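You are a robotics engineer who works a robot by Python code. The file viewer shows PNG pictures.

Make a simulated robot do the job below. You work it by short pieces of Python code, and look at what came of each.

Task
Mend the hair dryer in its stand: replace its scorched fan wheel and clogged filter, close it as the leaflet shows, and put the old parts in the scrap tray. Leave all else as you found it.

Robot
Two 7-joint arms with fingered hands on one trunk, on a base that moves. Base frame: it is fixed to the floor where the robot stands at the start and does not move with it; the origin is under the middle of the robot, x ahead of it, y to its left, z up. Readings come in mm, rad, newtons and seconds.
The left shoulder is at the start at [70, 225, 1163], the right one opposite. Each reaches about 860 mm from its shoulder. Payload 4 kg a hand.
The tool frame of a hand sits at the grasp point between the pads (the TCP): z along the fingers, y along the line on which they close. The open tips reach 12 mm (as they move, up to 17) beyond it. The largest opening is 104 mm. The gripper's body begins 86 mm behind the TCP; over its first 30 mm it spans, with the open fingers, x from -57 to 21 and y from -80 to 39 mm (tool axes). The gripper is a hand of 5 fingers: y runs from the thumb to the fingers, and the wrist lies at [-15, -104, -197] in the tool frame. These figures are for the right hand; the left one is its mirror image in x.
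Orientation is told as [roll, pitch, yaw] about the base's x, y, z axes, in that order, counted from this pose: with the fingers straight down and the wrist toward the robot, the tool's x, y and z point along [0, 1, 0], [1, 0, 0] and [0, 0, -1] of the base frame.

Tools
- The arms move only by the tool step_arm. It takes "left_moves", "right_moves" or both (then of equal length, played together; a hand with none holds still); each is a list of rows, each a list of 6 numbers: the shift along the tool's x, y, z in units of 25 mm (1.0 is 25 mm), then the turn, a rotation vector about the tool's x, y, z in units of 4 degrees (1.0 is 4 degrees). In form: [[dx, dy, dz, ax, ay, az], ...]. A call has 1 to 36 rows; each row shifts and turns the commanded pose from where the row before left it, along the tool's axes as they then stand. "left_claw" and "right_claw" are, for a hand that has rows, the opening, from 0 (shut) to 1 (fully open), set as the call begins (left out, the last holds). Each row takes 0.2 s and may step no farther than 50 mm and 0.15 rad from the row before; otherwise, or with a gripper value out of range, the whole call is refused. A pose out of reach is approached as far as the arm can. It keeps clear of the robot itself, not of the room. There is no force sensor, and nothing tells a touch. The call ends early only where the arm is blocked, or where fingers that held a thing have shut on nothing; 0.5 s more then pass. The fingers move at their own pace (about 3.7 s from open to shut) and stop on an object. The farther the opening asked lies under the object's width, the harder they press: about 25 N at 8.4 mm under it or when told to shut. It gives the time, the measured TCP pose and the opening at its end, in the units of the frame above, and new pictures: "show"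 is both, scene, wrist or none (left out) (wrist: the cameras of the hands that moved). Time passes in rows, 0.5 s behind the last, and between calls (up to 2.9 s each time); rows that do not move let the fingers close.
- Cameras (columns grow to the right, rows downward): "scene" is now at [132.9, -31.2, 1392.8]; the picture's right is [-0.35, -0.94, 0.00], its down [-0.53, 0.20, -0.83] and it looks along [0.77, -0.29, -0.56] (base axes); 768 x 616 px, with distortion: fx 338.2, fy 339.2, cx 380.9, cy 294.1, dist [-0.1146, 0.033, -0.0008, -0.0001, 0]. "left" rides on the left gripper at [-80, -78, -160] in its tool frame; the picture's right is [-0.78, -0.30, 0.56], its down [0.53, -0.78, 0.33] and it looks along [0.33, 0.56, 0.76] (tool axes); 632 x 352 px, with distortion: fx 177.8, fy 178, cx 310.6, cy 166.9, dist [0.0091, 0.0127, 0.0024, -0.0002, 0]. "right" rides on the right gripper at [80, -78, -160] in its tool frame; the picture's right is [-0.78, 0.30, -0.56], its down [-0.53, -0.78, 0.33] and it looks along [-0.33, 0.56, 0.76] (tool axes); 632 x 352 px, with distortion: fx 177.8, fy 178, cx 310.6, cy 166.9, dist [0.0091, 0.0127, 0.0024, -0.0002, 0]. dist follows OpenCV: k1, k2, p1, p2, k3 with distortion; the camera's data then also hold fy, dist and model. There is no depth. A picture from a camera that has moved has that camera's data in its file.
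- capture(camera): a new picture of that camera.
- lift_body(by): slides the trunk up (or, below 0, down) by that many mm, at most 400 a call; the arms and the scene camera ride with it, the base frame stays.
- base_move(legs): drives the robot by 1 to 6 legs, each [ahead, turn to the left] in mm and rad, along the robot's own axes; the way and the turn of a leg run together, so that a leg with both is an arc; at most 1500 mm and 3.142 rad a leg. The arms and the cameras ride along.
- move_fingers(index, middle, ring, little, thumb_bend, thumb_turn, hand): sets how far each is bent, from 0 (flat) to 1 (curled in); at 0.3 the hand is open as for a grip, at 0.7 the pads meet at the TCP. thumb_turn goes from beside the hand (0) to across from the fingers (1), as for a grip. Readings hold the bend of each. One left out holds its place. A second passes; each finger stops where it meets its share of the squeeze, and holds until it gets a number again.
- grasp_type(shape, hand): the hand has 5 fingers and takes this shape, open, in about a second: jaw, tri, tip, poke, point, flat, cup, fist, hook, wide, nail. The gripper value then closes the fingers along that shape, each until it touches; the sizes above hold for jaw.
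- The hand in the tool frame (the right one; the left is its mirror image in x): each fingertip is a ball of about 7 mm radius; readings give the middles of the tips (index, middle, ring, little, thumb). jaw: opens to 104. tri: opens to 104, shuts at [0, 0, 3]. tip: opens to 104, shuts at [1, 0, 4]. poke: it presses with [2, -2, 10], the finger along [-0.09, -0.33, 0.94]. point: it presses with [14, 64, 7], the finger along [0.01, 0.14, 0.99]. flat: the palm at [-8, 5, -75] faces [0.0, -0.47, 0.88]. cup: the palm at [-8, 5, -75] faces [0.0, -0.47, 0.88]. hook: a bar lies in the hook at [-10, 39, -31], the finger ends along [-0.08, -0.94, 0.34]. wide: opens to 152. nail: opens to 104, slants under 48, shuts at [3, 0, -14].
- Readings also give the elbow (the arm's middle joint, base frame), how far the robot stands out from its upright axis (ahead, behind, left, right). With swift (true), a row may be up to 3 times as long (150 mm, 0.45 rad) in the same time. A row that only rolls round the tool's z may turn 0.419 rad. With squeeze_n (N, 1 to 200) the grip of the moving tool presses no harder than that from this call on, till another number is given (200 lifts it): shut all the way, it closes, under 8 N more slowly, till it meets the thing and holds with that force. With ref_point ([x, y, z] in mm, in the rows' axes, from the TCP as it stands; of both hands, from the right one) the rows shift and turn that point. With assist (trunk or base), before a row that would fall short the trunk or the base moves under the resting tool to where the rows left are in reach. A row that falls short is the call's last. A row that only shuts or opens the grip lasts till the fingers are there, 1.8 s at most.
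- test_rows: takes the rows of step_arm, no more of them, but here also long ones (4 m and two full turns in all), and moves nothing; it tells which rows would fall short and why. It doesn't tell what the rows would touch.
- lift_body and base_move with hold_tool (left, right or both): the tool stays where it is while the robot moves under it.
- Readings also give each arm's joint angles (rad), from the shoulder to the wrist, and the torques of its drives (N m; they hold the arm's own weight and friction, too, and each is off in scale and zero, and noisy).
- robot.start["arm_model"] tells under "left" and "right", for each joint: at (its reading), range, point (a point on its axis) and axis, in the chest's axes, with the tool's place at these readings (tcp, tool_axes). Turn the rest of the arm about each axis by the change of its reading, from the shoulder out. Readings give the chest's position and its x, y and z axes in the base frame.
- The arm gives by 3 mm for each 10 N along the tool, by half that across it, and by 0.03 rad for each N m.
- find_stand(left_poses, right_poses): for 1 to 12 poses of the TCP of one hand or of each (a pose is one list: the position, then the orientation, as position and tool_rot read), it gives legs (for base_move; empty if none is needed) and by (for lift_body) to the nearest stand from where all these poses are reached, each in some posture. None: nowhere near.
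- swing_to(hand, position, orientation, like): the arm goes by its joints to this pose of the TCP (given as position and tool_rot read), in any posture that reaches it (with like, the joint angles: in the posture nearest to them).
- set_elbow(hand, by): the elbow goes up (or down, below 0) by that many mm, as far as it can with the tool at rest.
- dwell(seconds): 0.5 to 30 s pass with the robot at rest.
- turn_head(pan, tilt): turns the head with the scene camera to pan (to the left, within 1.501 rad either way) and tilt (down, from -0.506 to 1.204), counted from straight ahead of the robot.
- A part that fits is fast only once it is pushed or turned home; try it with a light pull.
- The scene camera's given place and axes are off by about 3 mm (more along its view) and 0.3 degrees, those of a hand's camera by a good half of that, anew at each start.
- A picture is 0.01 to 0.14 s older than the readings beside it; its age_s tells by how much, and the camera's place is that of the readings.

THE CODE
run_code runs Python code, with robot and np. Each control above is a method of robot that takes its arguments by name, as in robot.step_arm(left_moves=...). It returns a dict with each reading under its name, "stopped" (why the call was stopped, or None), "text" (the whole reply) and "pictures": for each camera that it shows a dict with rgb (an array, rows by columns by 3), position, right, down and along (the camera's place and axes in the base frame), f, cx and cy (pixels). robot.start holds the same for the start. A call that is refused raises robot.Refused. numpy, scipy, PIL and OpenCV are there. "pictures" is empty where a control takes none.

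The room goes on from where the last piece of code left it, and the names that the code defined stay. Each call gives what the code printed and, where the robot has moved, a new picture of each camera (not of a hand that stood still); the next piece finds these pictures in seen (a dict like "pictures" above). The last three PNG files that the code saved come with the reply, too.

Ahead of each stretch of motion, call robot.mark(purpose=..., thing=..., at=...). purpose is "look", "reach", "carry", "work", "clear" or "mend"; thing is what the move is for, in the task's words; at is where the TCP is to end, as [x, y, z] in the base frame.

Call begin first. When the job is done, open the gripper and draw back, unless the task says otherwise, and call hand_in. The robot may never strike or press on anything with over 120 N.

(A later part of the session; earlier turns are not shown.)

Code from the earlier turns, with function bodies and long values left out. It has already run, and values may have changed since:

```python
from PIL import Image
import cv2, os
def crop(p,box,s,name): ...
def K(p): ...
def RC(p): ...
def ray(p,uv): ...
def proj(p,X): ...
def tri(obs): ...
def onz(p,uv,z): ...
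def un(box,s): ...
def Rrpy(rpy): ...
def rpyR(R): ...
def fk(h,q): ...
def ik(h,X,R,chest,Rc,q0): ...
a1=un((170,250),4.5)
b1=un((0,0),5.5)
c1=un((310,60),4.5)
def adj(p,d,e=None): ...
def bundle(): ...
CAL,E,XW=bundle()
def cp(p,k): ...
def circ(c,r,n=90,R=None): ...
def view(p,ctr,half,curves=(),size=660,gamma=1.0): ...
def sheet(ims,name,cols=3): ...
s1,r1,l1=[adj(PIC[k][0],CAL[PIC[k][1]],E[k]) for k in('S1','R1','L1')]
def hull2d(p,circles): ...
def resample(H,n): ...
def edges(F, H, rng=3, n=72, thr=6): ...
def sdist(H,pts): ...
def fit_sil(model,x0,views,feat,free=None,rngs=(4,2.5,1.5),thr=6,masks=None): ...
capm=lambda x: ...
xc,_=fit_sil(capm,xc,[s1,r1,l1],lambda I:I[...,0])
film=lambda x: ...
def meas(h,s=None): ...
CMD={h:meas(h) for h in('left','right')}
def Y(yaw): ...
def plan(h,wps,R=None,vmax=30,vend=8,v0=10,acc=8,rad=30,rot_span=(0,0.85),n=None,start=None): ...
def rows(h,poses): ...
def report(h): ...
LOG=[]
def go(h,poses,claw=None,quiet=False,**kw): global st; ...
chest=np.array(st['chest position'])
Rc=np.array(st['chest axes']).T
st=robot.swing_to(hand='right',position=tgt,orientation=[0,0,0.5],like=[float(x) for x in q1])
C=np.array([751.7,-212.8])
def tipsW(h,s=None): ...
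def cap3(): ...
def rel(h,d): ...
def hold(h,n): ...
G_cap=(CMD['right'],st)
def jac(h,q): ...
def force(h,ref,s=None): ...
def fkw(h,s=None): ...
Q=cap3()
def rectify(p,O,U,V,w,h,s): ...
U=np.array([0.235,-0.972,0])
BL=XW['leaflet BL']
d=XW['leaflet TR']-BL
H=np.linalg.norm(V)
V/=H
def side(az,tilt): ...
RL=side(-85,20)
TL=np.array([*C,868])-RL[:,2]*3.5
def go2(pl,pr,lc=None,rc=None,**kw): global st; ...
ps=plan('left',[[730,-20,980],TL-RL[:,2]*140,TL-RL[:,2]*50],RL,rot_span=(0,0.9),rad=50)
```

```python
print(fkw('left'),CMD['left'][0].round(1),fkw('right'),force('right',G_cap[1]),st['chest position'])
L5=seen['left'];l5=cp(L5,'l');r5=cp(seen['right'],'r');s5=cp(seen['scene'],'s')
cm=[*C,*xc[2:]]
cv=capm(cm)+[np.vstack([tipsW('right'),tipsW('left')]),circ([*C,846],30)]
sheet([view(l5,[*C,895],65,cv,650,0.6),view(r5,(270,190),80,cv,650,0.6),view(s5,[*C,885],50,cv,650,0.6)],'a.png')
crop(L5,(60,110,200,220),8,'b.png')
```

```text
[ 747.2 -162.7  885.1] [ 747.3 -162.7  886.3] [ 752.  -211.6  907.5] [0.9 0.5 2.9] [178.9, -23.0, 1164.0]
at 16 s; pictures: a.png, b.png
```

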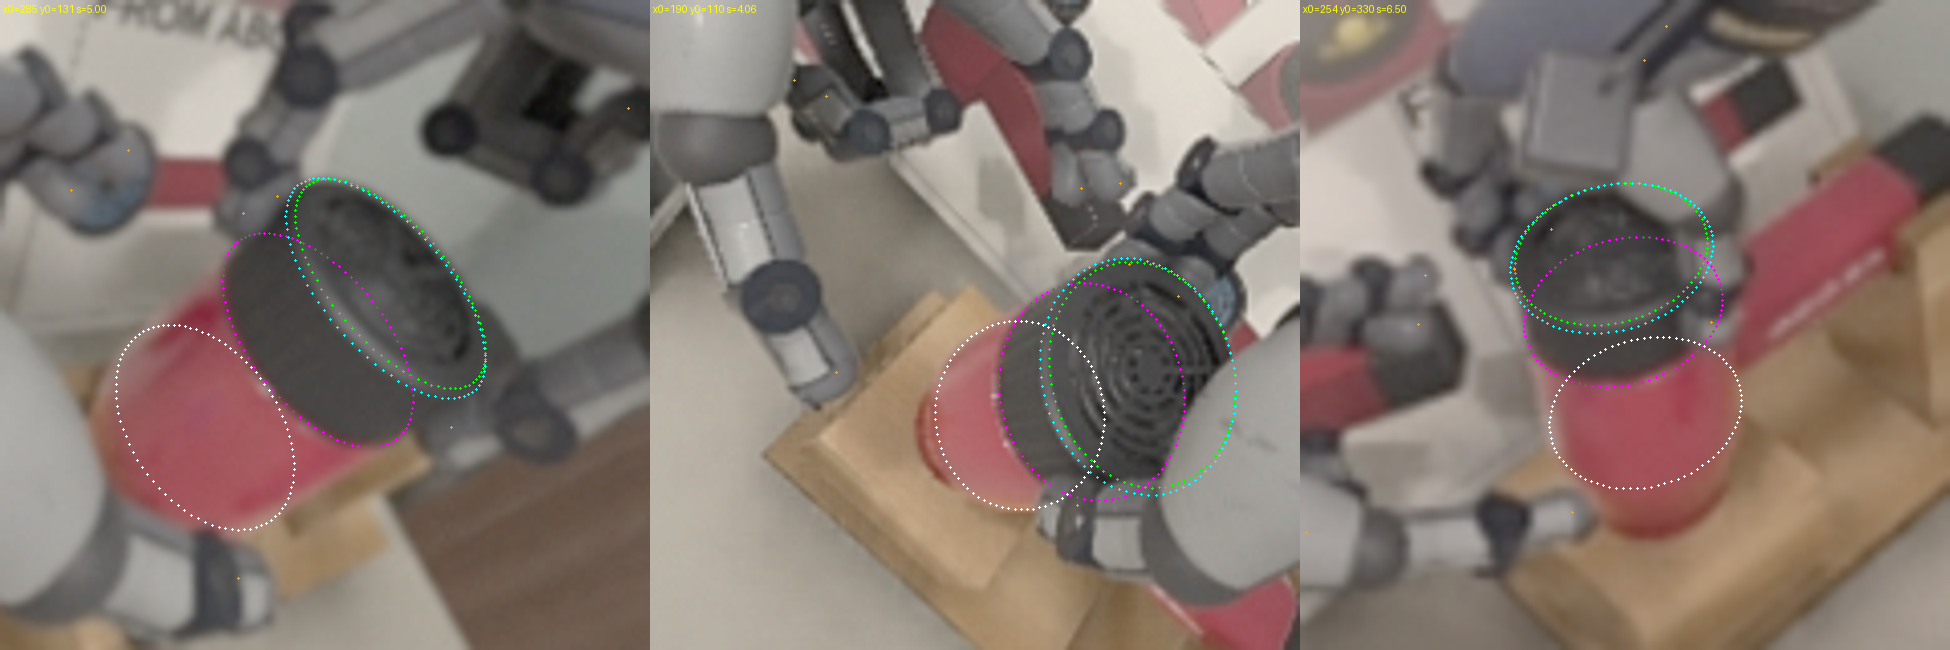

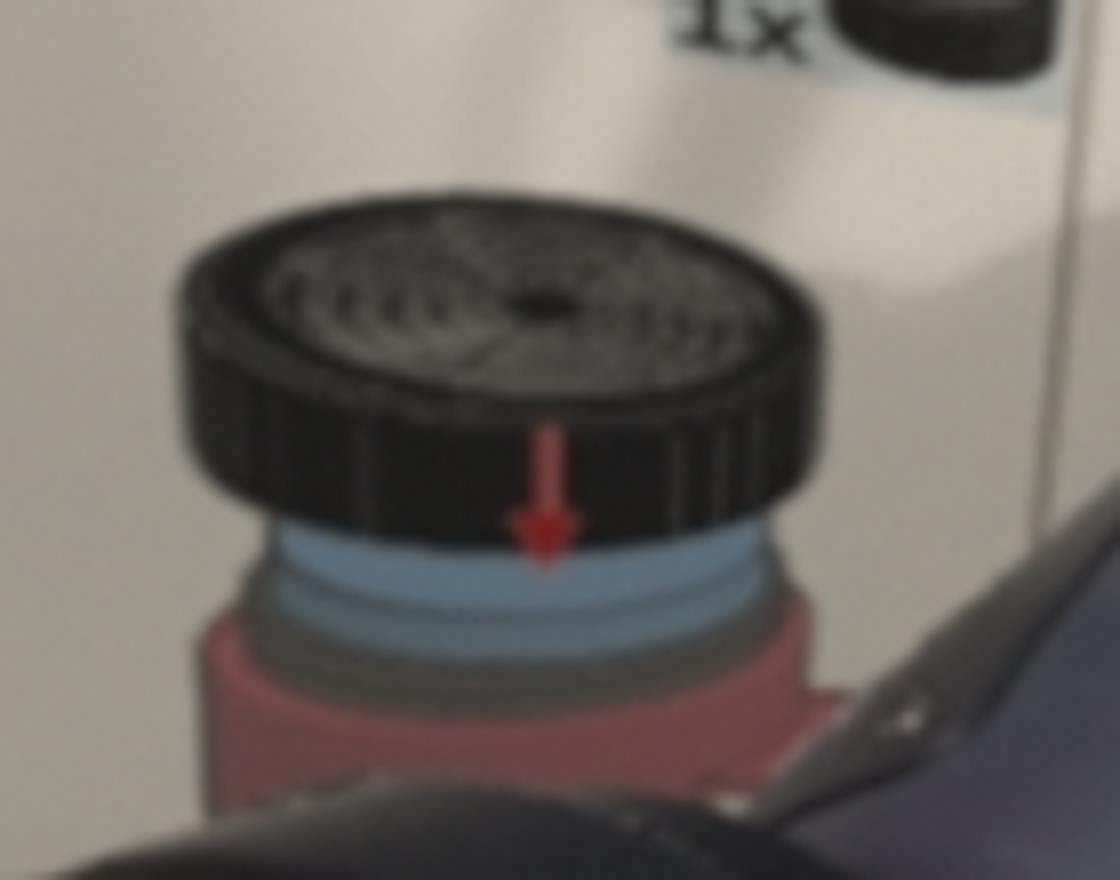

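```python
TL=np.array([751.8,-212.5,867.5])-RL[:,2]*3.5
go2(plan('left',[TL],vmax=15,vend=6),plan('right',[rel('right',[0,0,-1.2])]))
pre=st
go('left',hold('left',1),claw=0.0,squeeze_n=25)
print(fkw('left'),fkw('right'),'R',force('right',G_cap[1]),'L',force('left',pre))
```

```text
left t 17.9 pos [ 750.9 -207.4  869.1] err [-0.6  1.8  0.4] rot [-1.216, 0.004, 0.082] w 84.1 stopped None
  tips [[-9.7, 49.4, 3.8], [8.9, 49.2, 3.7], [24.3, -7.3, -54.7], [35.8, -7.9, -61.6], [0.9, -50.0, 2.9]] bend [0.37, 0.38, 0.95, 0.96, 0.38, 0.98]
  q [0.295, 0.157, -0.536, 1.682, 0.276, -0.564, 1.37] tq [10.13, -1.6, 2.19, 7.61, -0.41, 1.17, 0.02] elbow [419.9, 189.9, 854.8]
right t 17.9 pos [ 752.5 -211.2  907.4] err [0.  0.6 0.6] rot [0.003, 0.004, 0.498] w 46.5 stopped None
  tips [[9.1, 31.4, 4.4], [-9.5, 31.8, 4.6], [-25.3, -4.1, -66.3], [-36.7, -4.4, -70.4], [0.5, -35.4, 2.8]] bend [0.51, 0.51, 1.0, 1.0, 0.55, 1.0]
  q [0.96, 0.372, -0.84, 1.569, 0.888, -1.33, 0.099] tq [16.71, 0.33, 5.62, 4.19, 0.03, 0.71, 0.12] elbow [420.4, -428.6, 995.5]
left t 19.9 pos [ 750.5 -207.6  869.5] err [-1.   1.6  0.8] rot [-1.214, 0.002, 0.081] w 49.3 stopped None
  tips [[-8.0, 33.2, 4.6], [8.9, 33.8, 4.0], [25.3, -6.7, -60.5], [35.2, -7.0, -67.7], [0.7, -33.6, 3.5]] bend [0.49, 0.49, 0.98, 1.0, 0.55, 1.0]
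  q [0.295, 0.157, -0.536, 1.684, 0.276, -0.564, 1.37] tq [10.78, -0.93, 1.37, 6.95, -0.2, 1.23, 0.02] elbow [419.9, 189.9, 854.8]
[ 749.9 -208.8  868.4] [ 751.  -212.5  907.2] R [-0.2 -0.4  2.1] L [ 1.2 -3.2 -0.8]
at 20 s; pictures: scene, left
```

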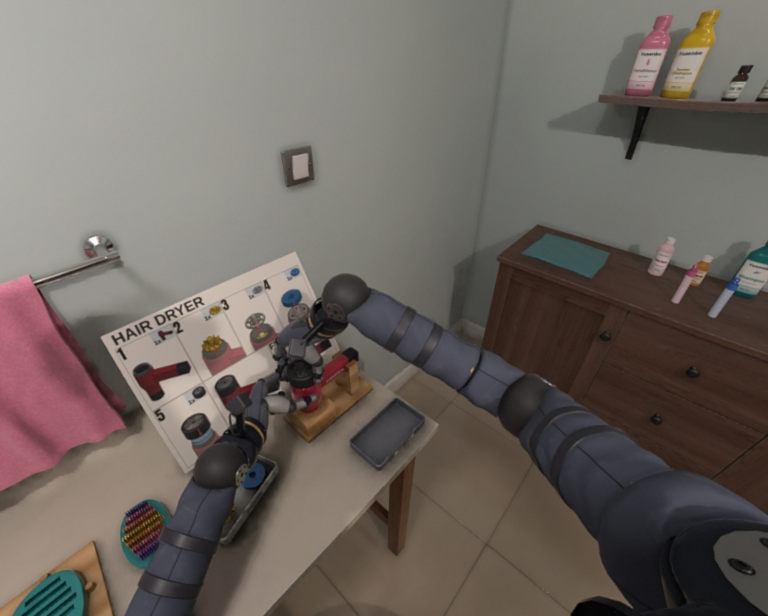

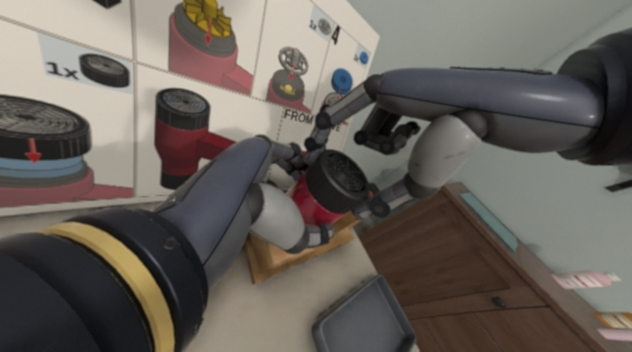

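```python
Q6=cap3();ref6=st;capseat=CMD['right']
robot.mark(purpose='work',thing='hair dryer cap',at=[752,-212,950])
go('right',plan('right',[rel('right',[0,0,12])],vmax=3))
print(fkw('left'),fkw('right'),'R',force('right',G_cap[1]),'L',force('left',pre))
Q=cap3()
sheet([view(Q6['left'],(335,190),65,[],640,.7),view(Q['left'],(335,190),65,[],640,.7),view(Q6['right'],(295,215),70,[],640,.7),view(Q['right'],(295,215),70,[],640,.7)],'a.png',2)
```

```text
right t 21.2 pos [ 753.  -212.9  918. ] err [ 0.5 -1.1 -0.8] rot [0.002, 0.002, 0.495] w 45.1 stopped None
  tips [[9.1, 31.4, 4.4], [-9.0, 31.9, 4.4], [-25.3, -4.1, -66.3], [-36.7, -4.4, -70.4], [0.5, -35.4, 2.8]] bend [0.51, 0.5, 1.0, 1.0, 0.55, 1.0]
  q [0.977, 0.37, -0.833, 1.573, 0.897, -1.351, 0.105] tq [19.15, -2.16, 7.03, 5.27, 0.26, 1.77, 0.11] elbow [422.0, -423.6, 999.6]
[ 750.1 -209.   869.4] [ 751.7 -212.8  918.1] R [0.9 1.7 6. ] L [ 0.8 -2.6 -1.7]
at 21 s; pictures: scene, right, a.png
```

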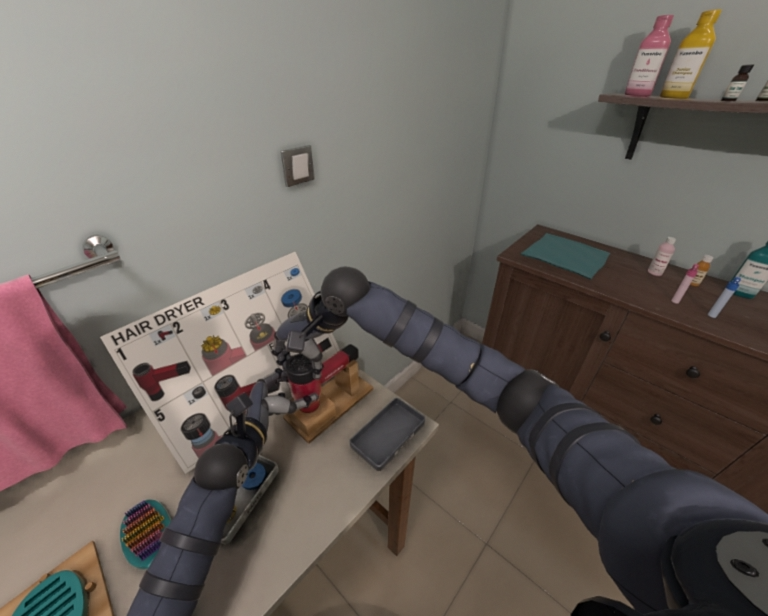

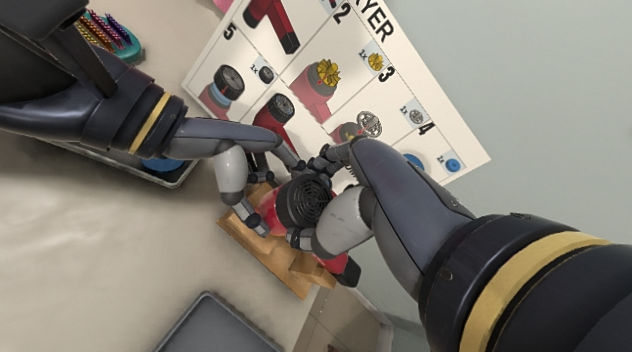

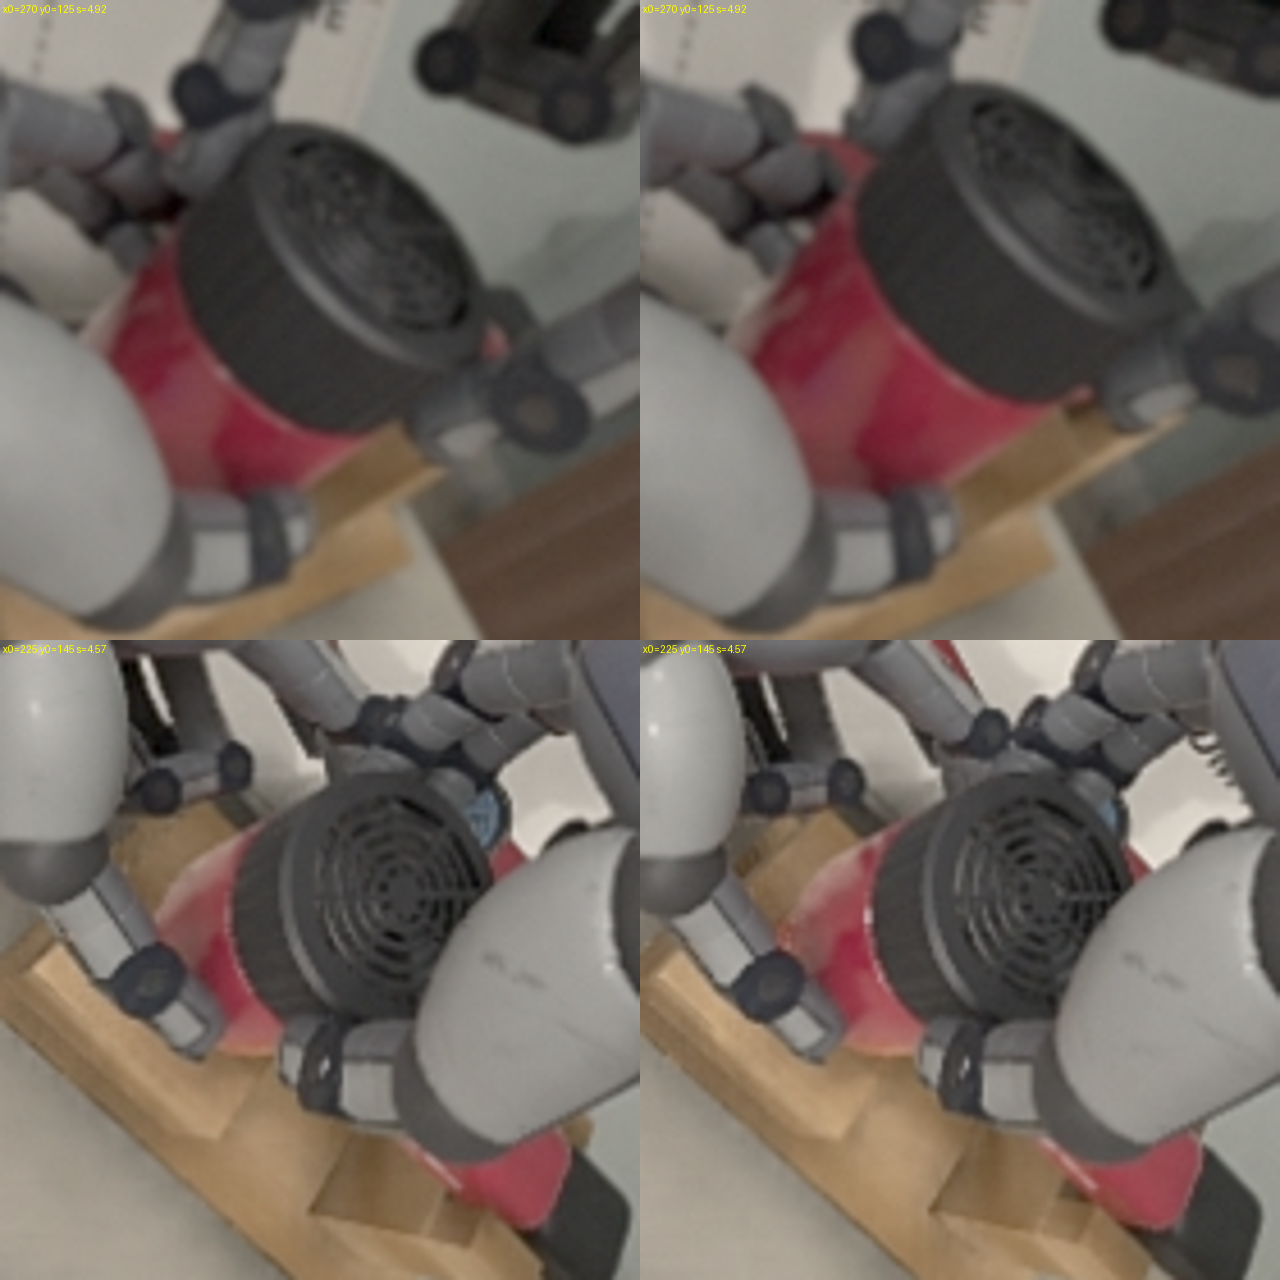

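```python
print(st['text'])
l6=cp(Q['left'],'l');r6=cp(Q['right'],'r');s6=dict(s1);s6['rgb']=Q['scene']['rgb']
cm=[*C,928,903,29.7]
cv=capm(cm)+[np.vstack([tipsW('right'),tipsW('left')]),circ([*C,868],28.5)]
sheet([view(l6,[*C,895],65,cv,650,0.6),view(r6,(280,200),50,cv,650,0.6),view(s6,[*C,885],40,cv,650,0.6)],'a.png')
sheet([view(Q6['scene'],(315,385),60,[],800,.7),view(Q['scene'],(315,385),60,[],800,.7)],'b.png')
```

```text
time_s: 21.2
left_position: [752.5, -209.0, 870.4]
left_tool_rot: [-1.22, 0.0, 0.088]
left_width: 48.6
left_shape: tri
left_bend: [0.49, 0.49, 1.0, 1.0, 0.55, 0.99]
left_fingertips: [[-9.2, 33.8, 3.5], [8.9, 33.8, 4.0], [25.2, -3.5, -64.9], [36.9, -5.4, -70.1], [-2.1, -33.8, 3.4]]
left_joint angles: [0.29, 0.15, -0.531, 1.686, 0.264, -0.562, 1.372]
left_joint torques: [9.45, -1.94, 1.46, 6.73, -0.3, 0.98, -0.03]
left_elbow: [419.0, 189.0, 852.6]
right_position: [753.0, -212.9, 918.0]
right_tool_rot: [0.002, 0.002, 0.495]
right_width: 45.1
right_shape: tri
right_bend: [0.51, 0.5, 1.0, 1.0, 0.55, 1.0]
right_fingertips: [[9.1, 31.4, 4.4], [-9.0, 31.9, 4.4], [-25.3, -4.1, -66.3], [-36.7, -4.4, -70.4], [0.5, -35.4, 2.8]]
right_joint angles: [0.977, 0.37, -0.833, 1.573, 0.897, -1.351, 0.105]
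right_joint torques: [19.15, -2.16, 7.03, 5.27, 0.26, 1.77, 0.11]
right_elbow: [422.0, -423.6, 999.6]
right joints allow a turn about the tool's z of: [1.396, -1.745]
trunk travel left (down, up): [-658.0, 282.0]
robot x, y, heading: [181.4, -21.3, -0.256]
stands out: [664.0, 270.0, 332.0, 409.0]
chest position: [179.2, -23.3, 1163.7]
chest axes: [[0.9683, -0.2498, -0.0009], [0.2498, 0.9683, 0.0002], [0.0008, -0.0004, 1.0]]
head pan, tilt: [-0.36, 0.6]
at 21 s; pictures: a.png, b.png
```

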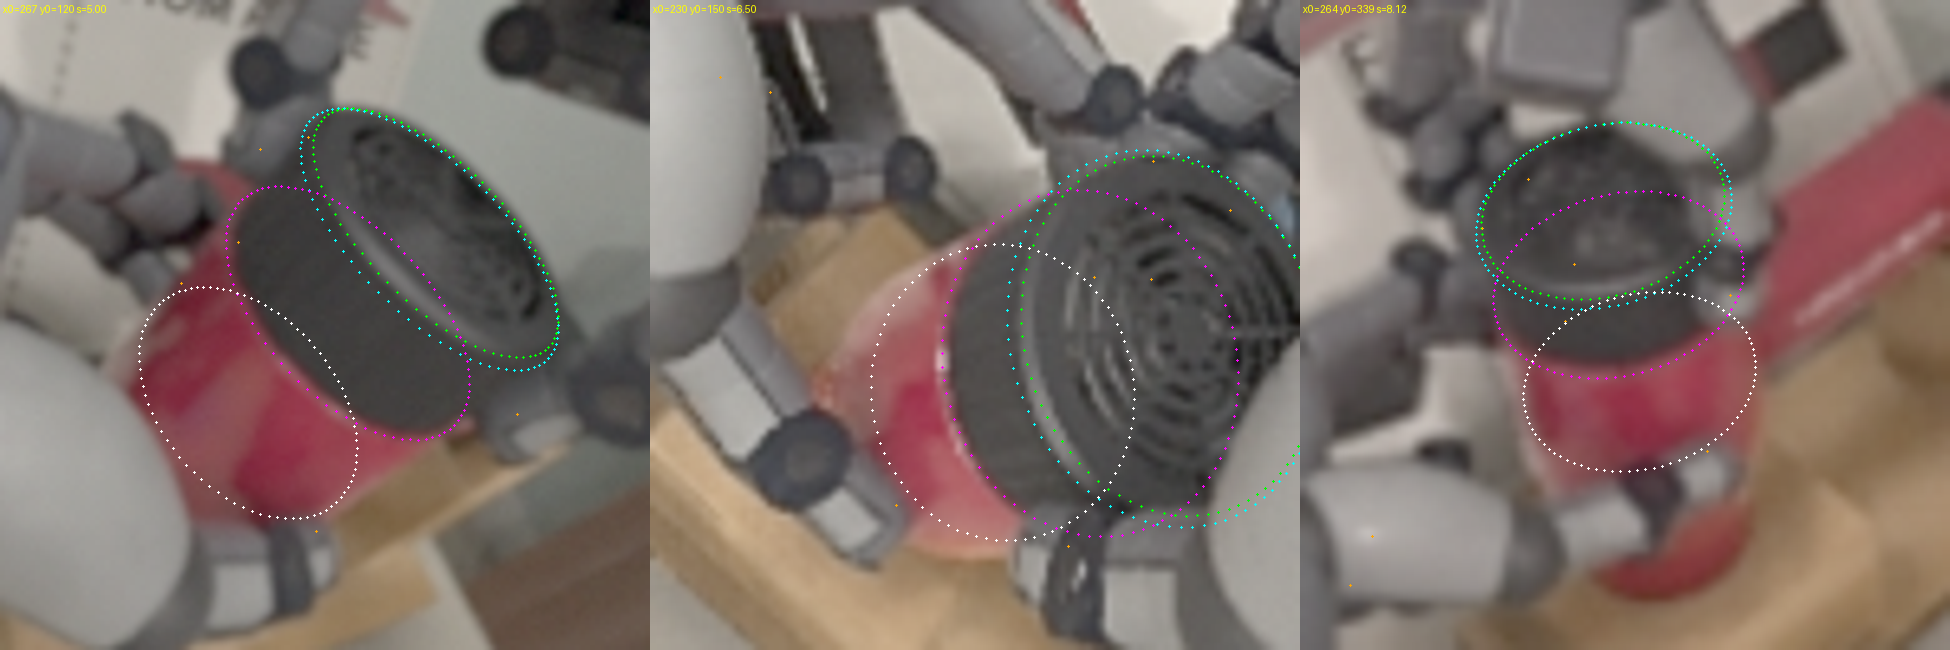

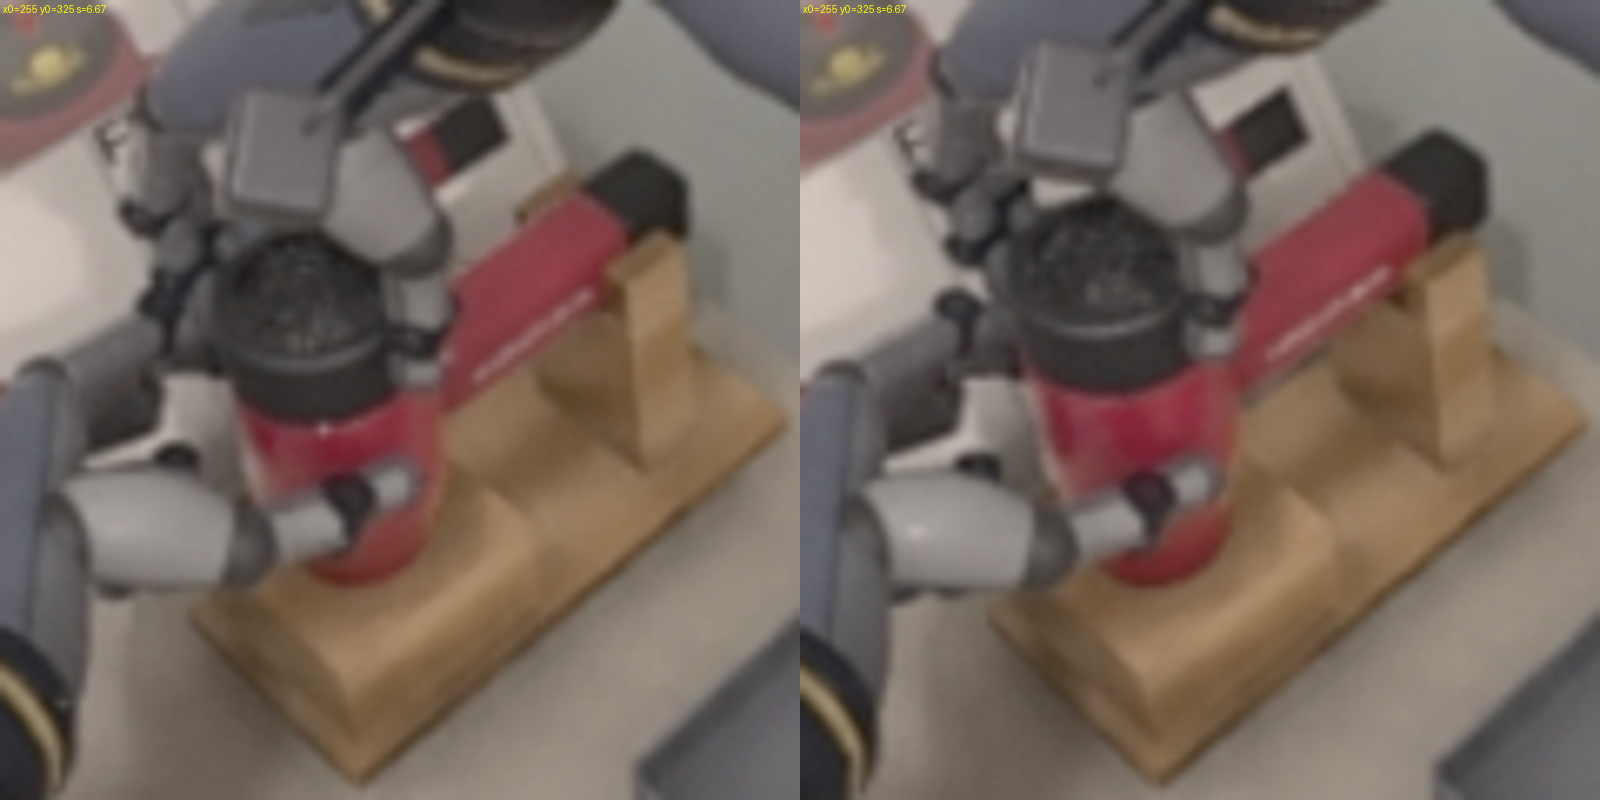

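```python
TL2=TL+RL[:,2]*11
robot.mark(purpose='mend',thing='hair dryer barrel, deeper hold',at=[float(x) for x in TL2])
pr=plan('right',[capseat[0]+[0,0,-0.3]],vmax=4)
pl=hold('left',2)+plan('left',[TL2],vmax=6)
go2(pl,pr,lc=0.64)
pre=st
go('left',hold('left',1)*7,claw=0.0,squeeze_n=200)
print(fkw('left'),fkw('right'),'R',force('right',G_cap[1]),'L',force('left',pre))
Q6=cap3()
sheet([view(Q6['left'],(335,190),65,[],640,.7),view(Q6['right'],(285,205),70,[],640,.7),view(Q6['scene'],(305,385),50,[],640,.7)],'a.png',3)
```

```text
left t 22.7 pos [ 753.7 -217.8  865.9] err [1.3 1.7 1. ] rot [-1.219, 0.002, 0.09] w 68.0 stopped None
  tips [[-8.7, 40.3, 4.1], [7.9, 41.4, 4.6], [25.2, -7.0, -57.2], [35.7, -9.4, -65.3], [0.0, -41.5, 2.9]] bend [0.44, 0.44, 0.96, 0.98, 0.44, 0.99]
  q [0.298, 0.122, -0.534, 1.649, 0.248, -0.55, 1.368] tq [10.44, -2.16, 1.74, 7.78, -0.3, 1.24, 0.04] elbow [420.4, 178.3, 854.1]
right t 22.7 pos [ 752.9 -211.2  906.9] err [0.4 0.6 0.4] rot [0.001, 0.002, 0.496] w 45.1 stopped None
  tips [[9.1, 31.4, 4.4], [-9.0, 31.9, 4.4], [-25.3, -4.1, -66.3], [-36.7, -4.4, -70.4], [1.2, -35.9, 2.7]] bend [0.51, 0.5, 1.0, 1.0, 0.55, 1.0]
  q [0.962, 0.367, -0.84, 1.562, 0.887, -1.332, 0.098] tq [16.27, -0.81, 5.58, 3.54, -0.04, 1.25, 0.04] elbow [421.2, -426.1, 997.5]
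left t 25.0 pos [ 752.1 -219.2  864.1] err [-0.3  0.3 -0.8] rot [-1.217, 0.001, 0.087] w 46.7 stopped None
  tips [[-7.8, 32.7, 3.4], [8.8, 34.1, 4.9], [25.0, -6.1, -63.3], [36.9, -6.6, -69.7], [0.2, -31.6, 3.3]] bend [0.51, 0.49, 1.0, 1.0, 0.56, 1.0]
  q [0.298, 0.12, -0.534, 1.651, 0.246, -0.552, 1.368] tq [10.68, -1.73, 1.75, 8.32, -0.23, 1.28, 0.05] elbow [420.4, 178.3, 854.1]
[ 751.5 -219.2  864.9] [ 752.3 -211.8  907.1] R [ 1.  -1.2  0.2] L [-1.8  1.9  0.9]
at 25 s; pictures: scene, right, left, a.png
```

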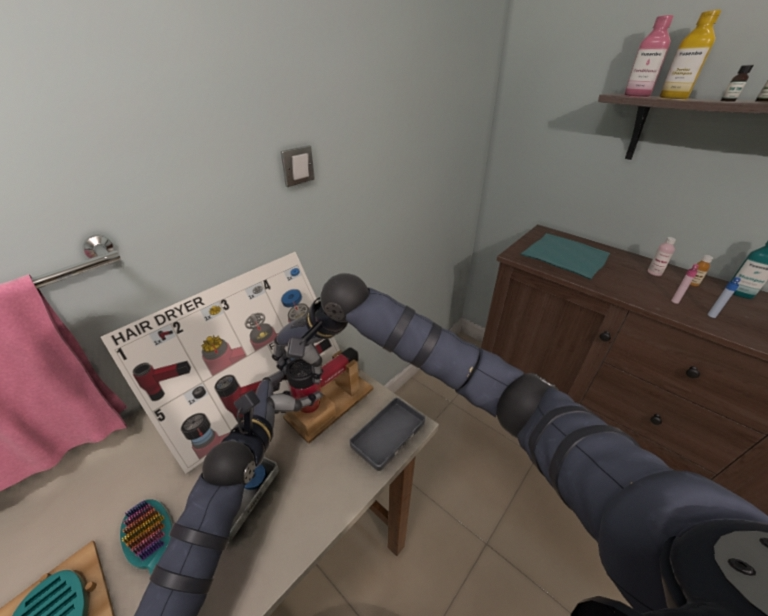

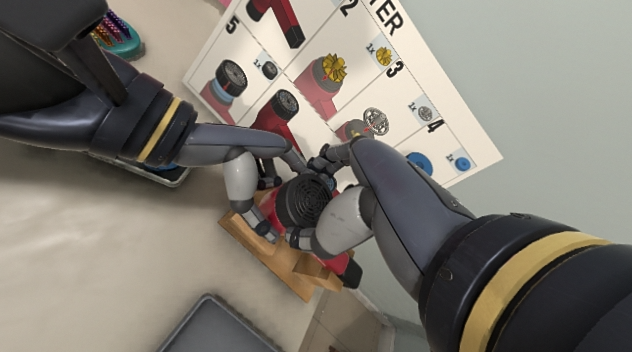

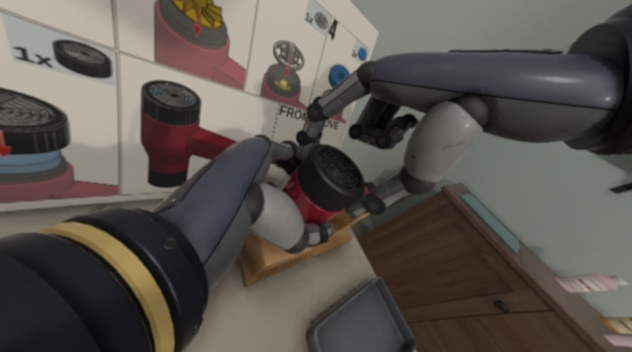

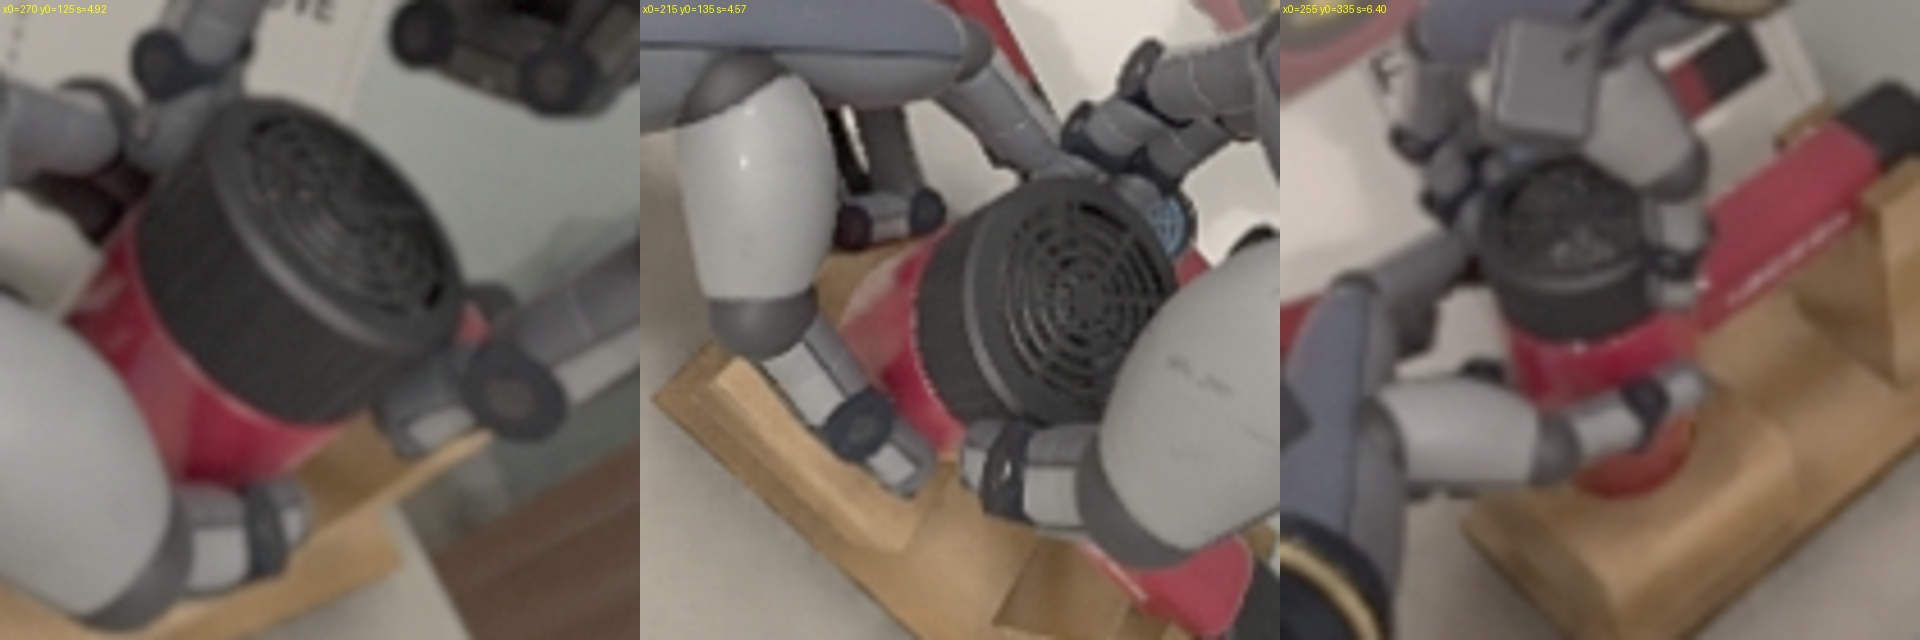

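```python
ref6=st
robot.mark(purpose='work',thing='hair dryer cap',at=[752,-212,950])
go('right',plan('right',[rel('right',[0,0,9])],vmax=4.5))
report('left')
print(fkw('left'),fkw('right'),'R',force('right',G_cap[1]),'L',force('left',pre))
Q=cap3()
sheet([view(Q6['left'],(335,190),65,[],640,.7),view(Q6['right'],(295,215),70,[],640,.7),view(Q6['scene'],(315,385),50,[],640,.7),view(Q['left'],(335,190),65,[],640,.7),view(Q['right'],(295,215),70,[],640,.7),view(Q['scene'],(315,385),50,[],640,.7)],'a.png',3)
```

```text
right t 25.8 pos [ 752.3 -212.9  913. ] err [-0.2 -1.1 -2.5] rot [0.003, 0.004, 0.496] w 45.1 stopped None
  tips [[9.4, 32.2, 3.7], [-8.9, 33.2, 4.0], [-25.3, -4.1, -66.3], [-36.7, -4.4, -70.4], [1.2, -35.9, 2.7]] bend [0.51, 0.5, 1.0, 1.0, 0.55, 1.0]
  q [0.972, 0.367, -0.836, 1.566, 0.894, -1.344, 0.099] tq [21.3, -0.53, 8.26, 5.52, 0.1, 1.89, 0.14] elbow [421.9, -422.5, 996.9]
left t 25.8 pos [ 751.3 -220.3  869.2] err [-1.1 -0.8  4.3] rot [-1.225, -0.002, 0.087] w 46.5 stopped None
  tips [[-9.3, 31.7, 3.4], [8.8, 34.1, 4.9], [24.7, -3.9, -66.1], [36.9, -6.6, -69.7], [0.2, -31.6, 3.3]] bend [0.51, 0.5, 1.0, 1.0, 0.55, 1.0]
  q [0.3, 0.12, -0.534, 1.656, 0.246, -0.553, 1.37] tq [8.01, 0.06, 1.4, 4.78, -0.55, 0.01, -0.13] elbow [416.8, 178.2, 853.6]
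[ 751.5 -219.6  868.4] [ 752.3 -212.   913.8] R [0.3 0.1 9.4] L [ 0.7  0.6 -5.7]
at 26 s; pictures: scene, right, left, a.png
```

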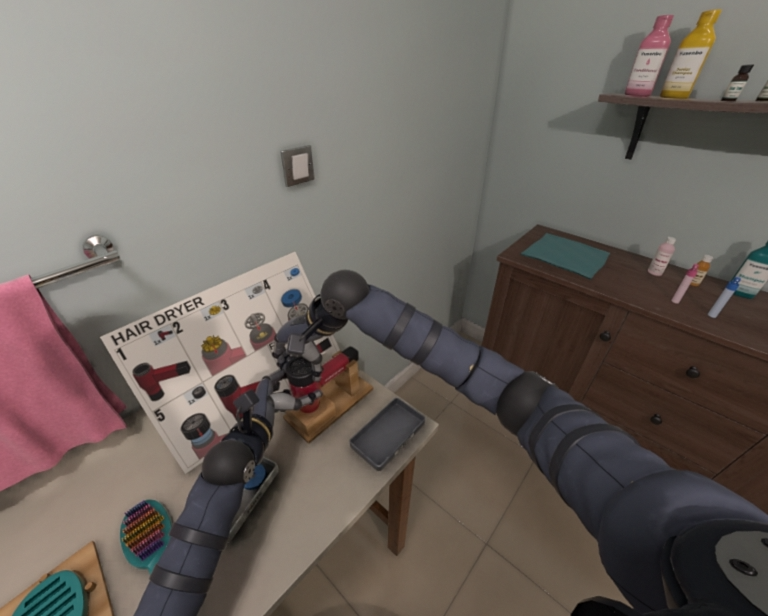

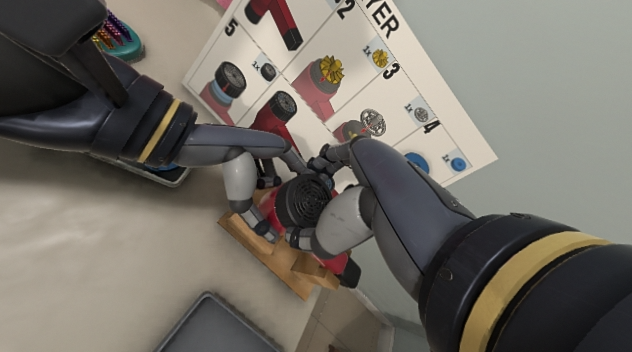

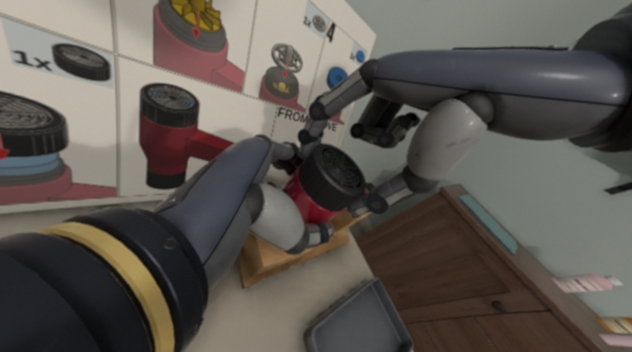

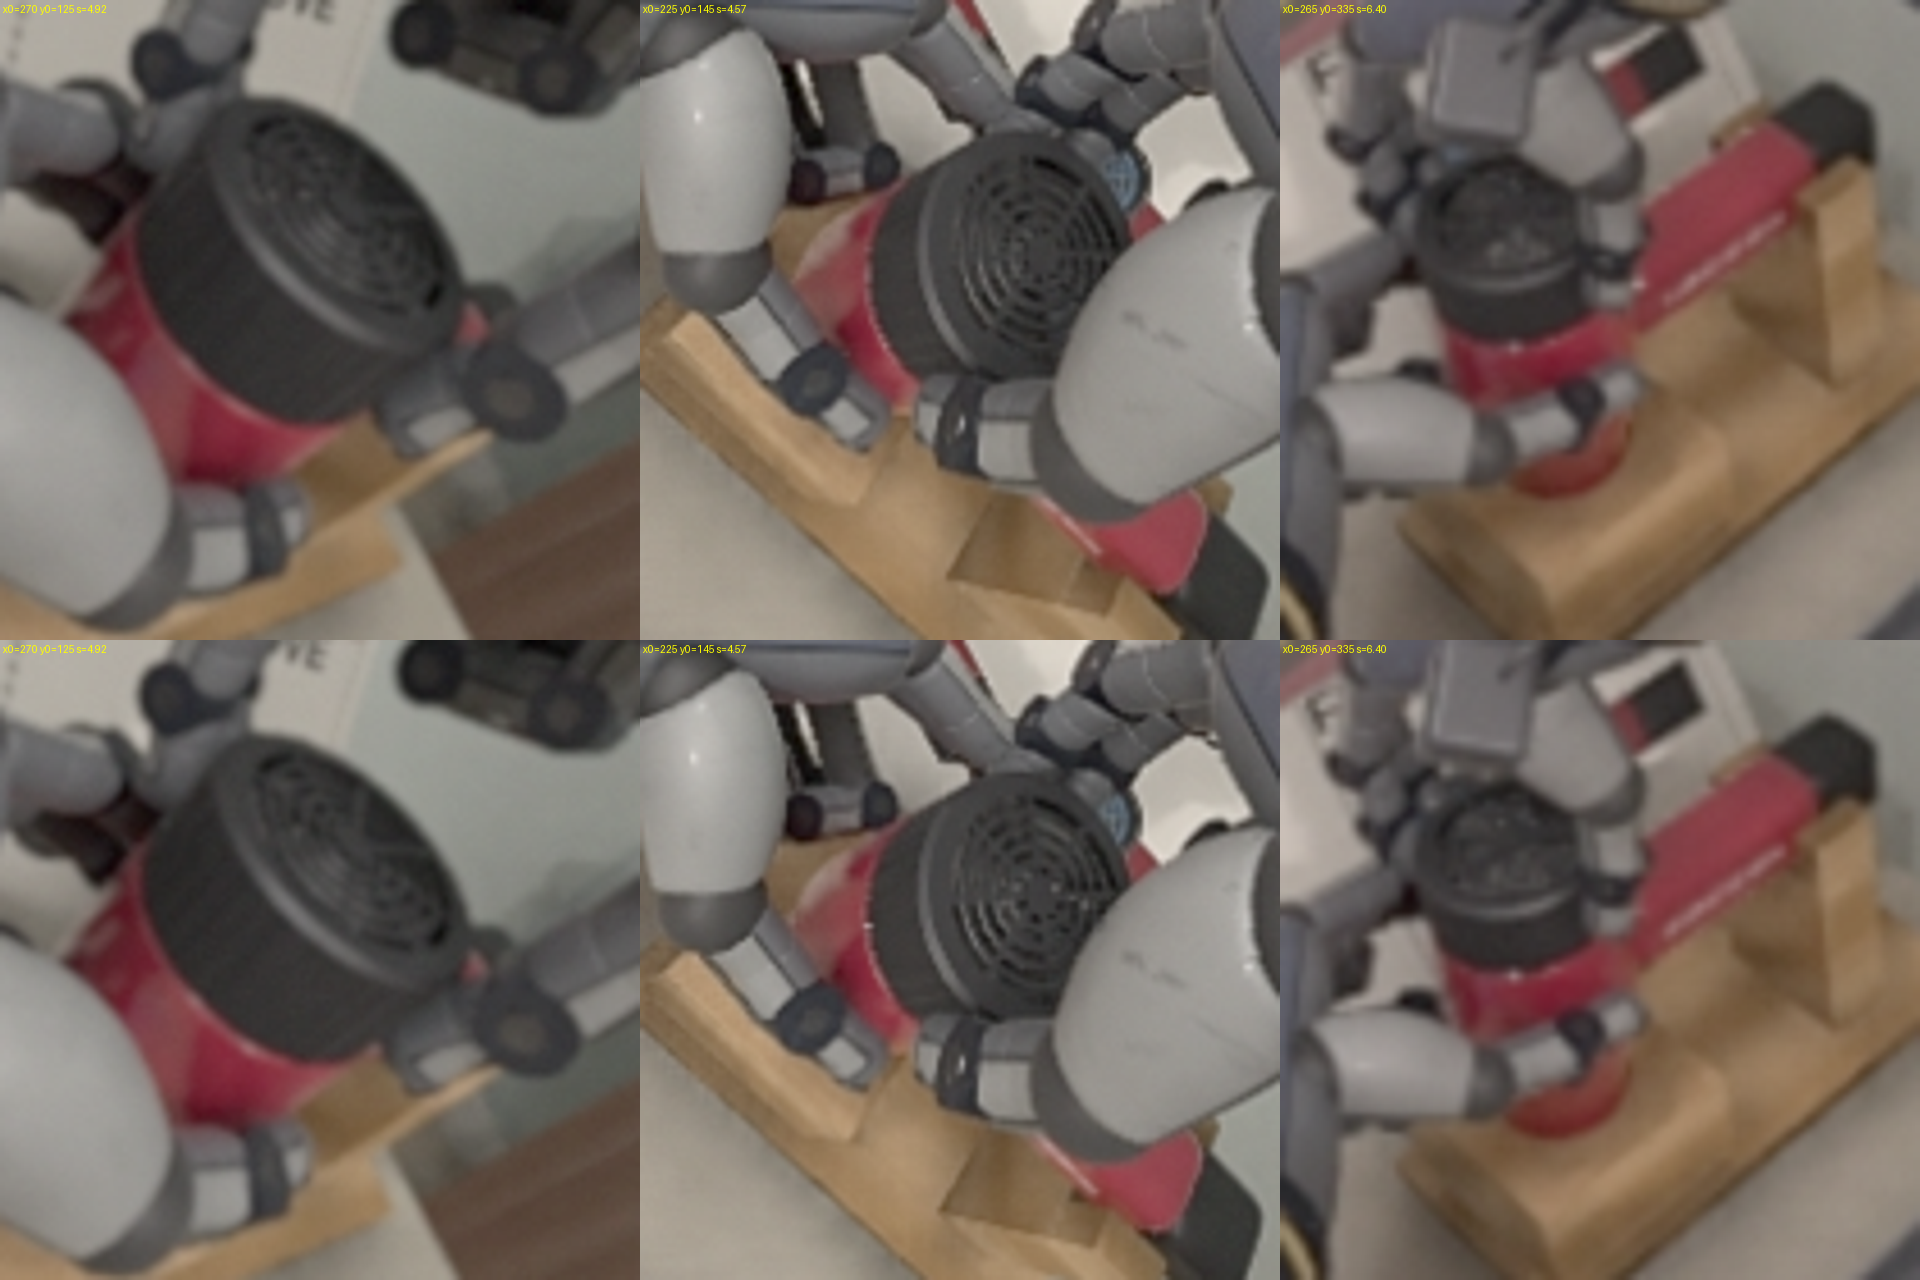

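```python
Q6=Q
go2(plan('left',[rel('left',[0,0,-6])],vmax=2),plan('right',[rel('right',[0,0,4])],vmax=1.4))
print(fkw('left'),fkw('right'),'R',force('right',G_cap[1]),'L',force('left',pre))
Q=cap3()
sheet([view(Q6['left'],(335,190),65,[],640,.7),view(Q6['right'],(295,215),70,[],640,.7),view(Q6['scene'],(315,385),50,[],640,.7),view(Q['left'],(335,190),65,[],640,.7),view(Q['right'],(295,215),70,[],640,.7),view(Q['scene'],(315,385),50,[],640,.7)],'a.png',3)
```

```text
left t 26.7 pos [ 752.7 -221.6  866. ] err [ 0.3 -2.1  7.1] rot [-1.231, -0.008, 0.087] w 46.1 stopped None
  tips [[-9.4, 31.9, 4.2], [10.2, 33.0, 3.6], [24.7, -3.9, -66.1], [36.9, -6.6, -69.7], [-2.4, -31.5, 3.2]] bend [0.51, 0.5, 1.0, 1.0, 0.55, 0.99]
  q [0.297, 0.119, -0.534, 1.649, 0.246, -0.534, 1.367] tq [3.61, 1.78, -0.57, 0.82, -0.7, -1.36, -0.38] elbow [417.7, 177.4, 856.8]
right t 26.7 pos [ 752.  -213.1  913.5] err [-0.5 -1.3 -6. ] rot [0.004, 0.005, 0.495] w 45.0 stopped None
  tips [[7.9, 31.5, 3.5], [-9.1, 33.0, 5.2], [-25.3, -4.1, -66.3], [-36.7, -4.4, -70.4], [0.2, -35.4, 3.2]] bend [0.51, 0.5, 1.0, 1.0, 0.55, 1.0]
  q [0.97, 0.368, -0.836, 1.567, 0.894, -1.346, 0.101] tq [24.32, -3.79, 9.65, 7.38, 0.38, 2.81, 0.28] elbow [421.3, -423.0, 998.0]
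[ 751.8 -220.1  867.5] [ 751.4 -212.4  912.7] R [ 1.4  2.5 14.5] L [  1.6  -2.5 -13.2]
at 27 s; pictures: scene, a.png
```

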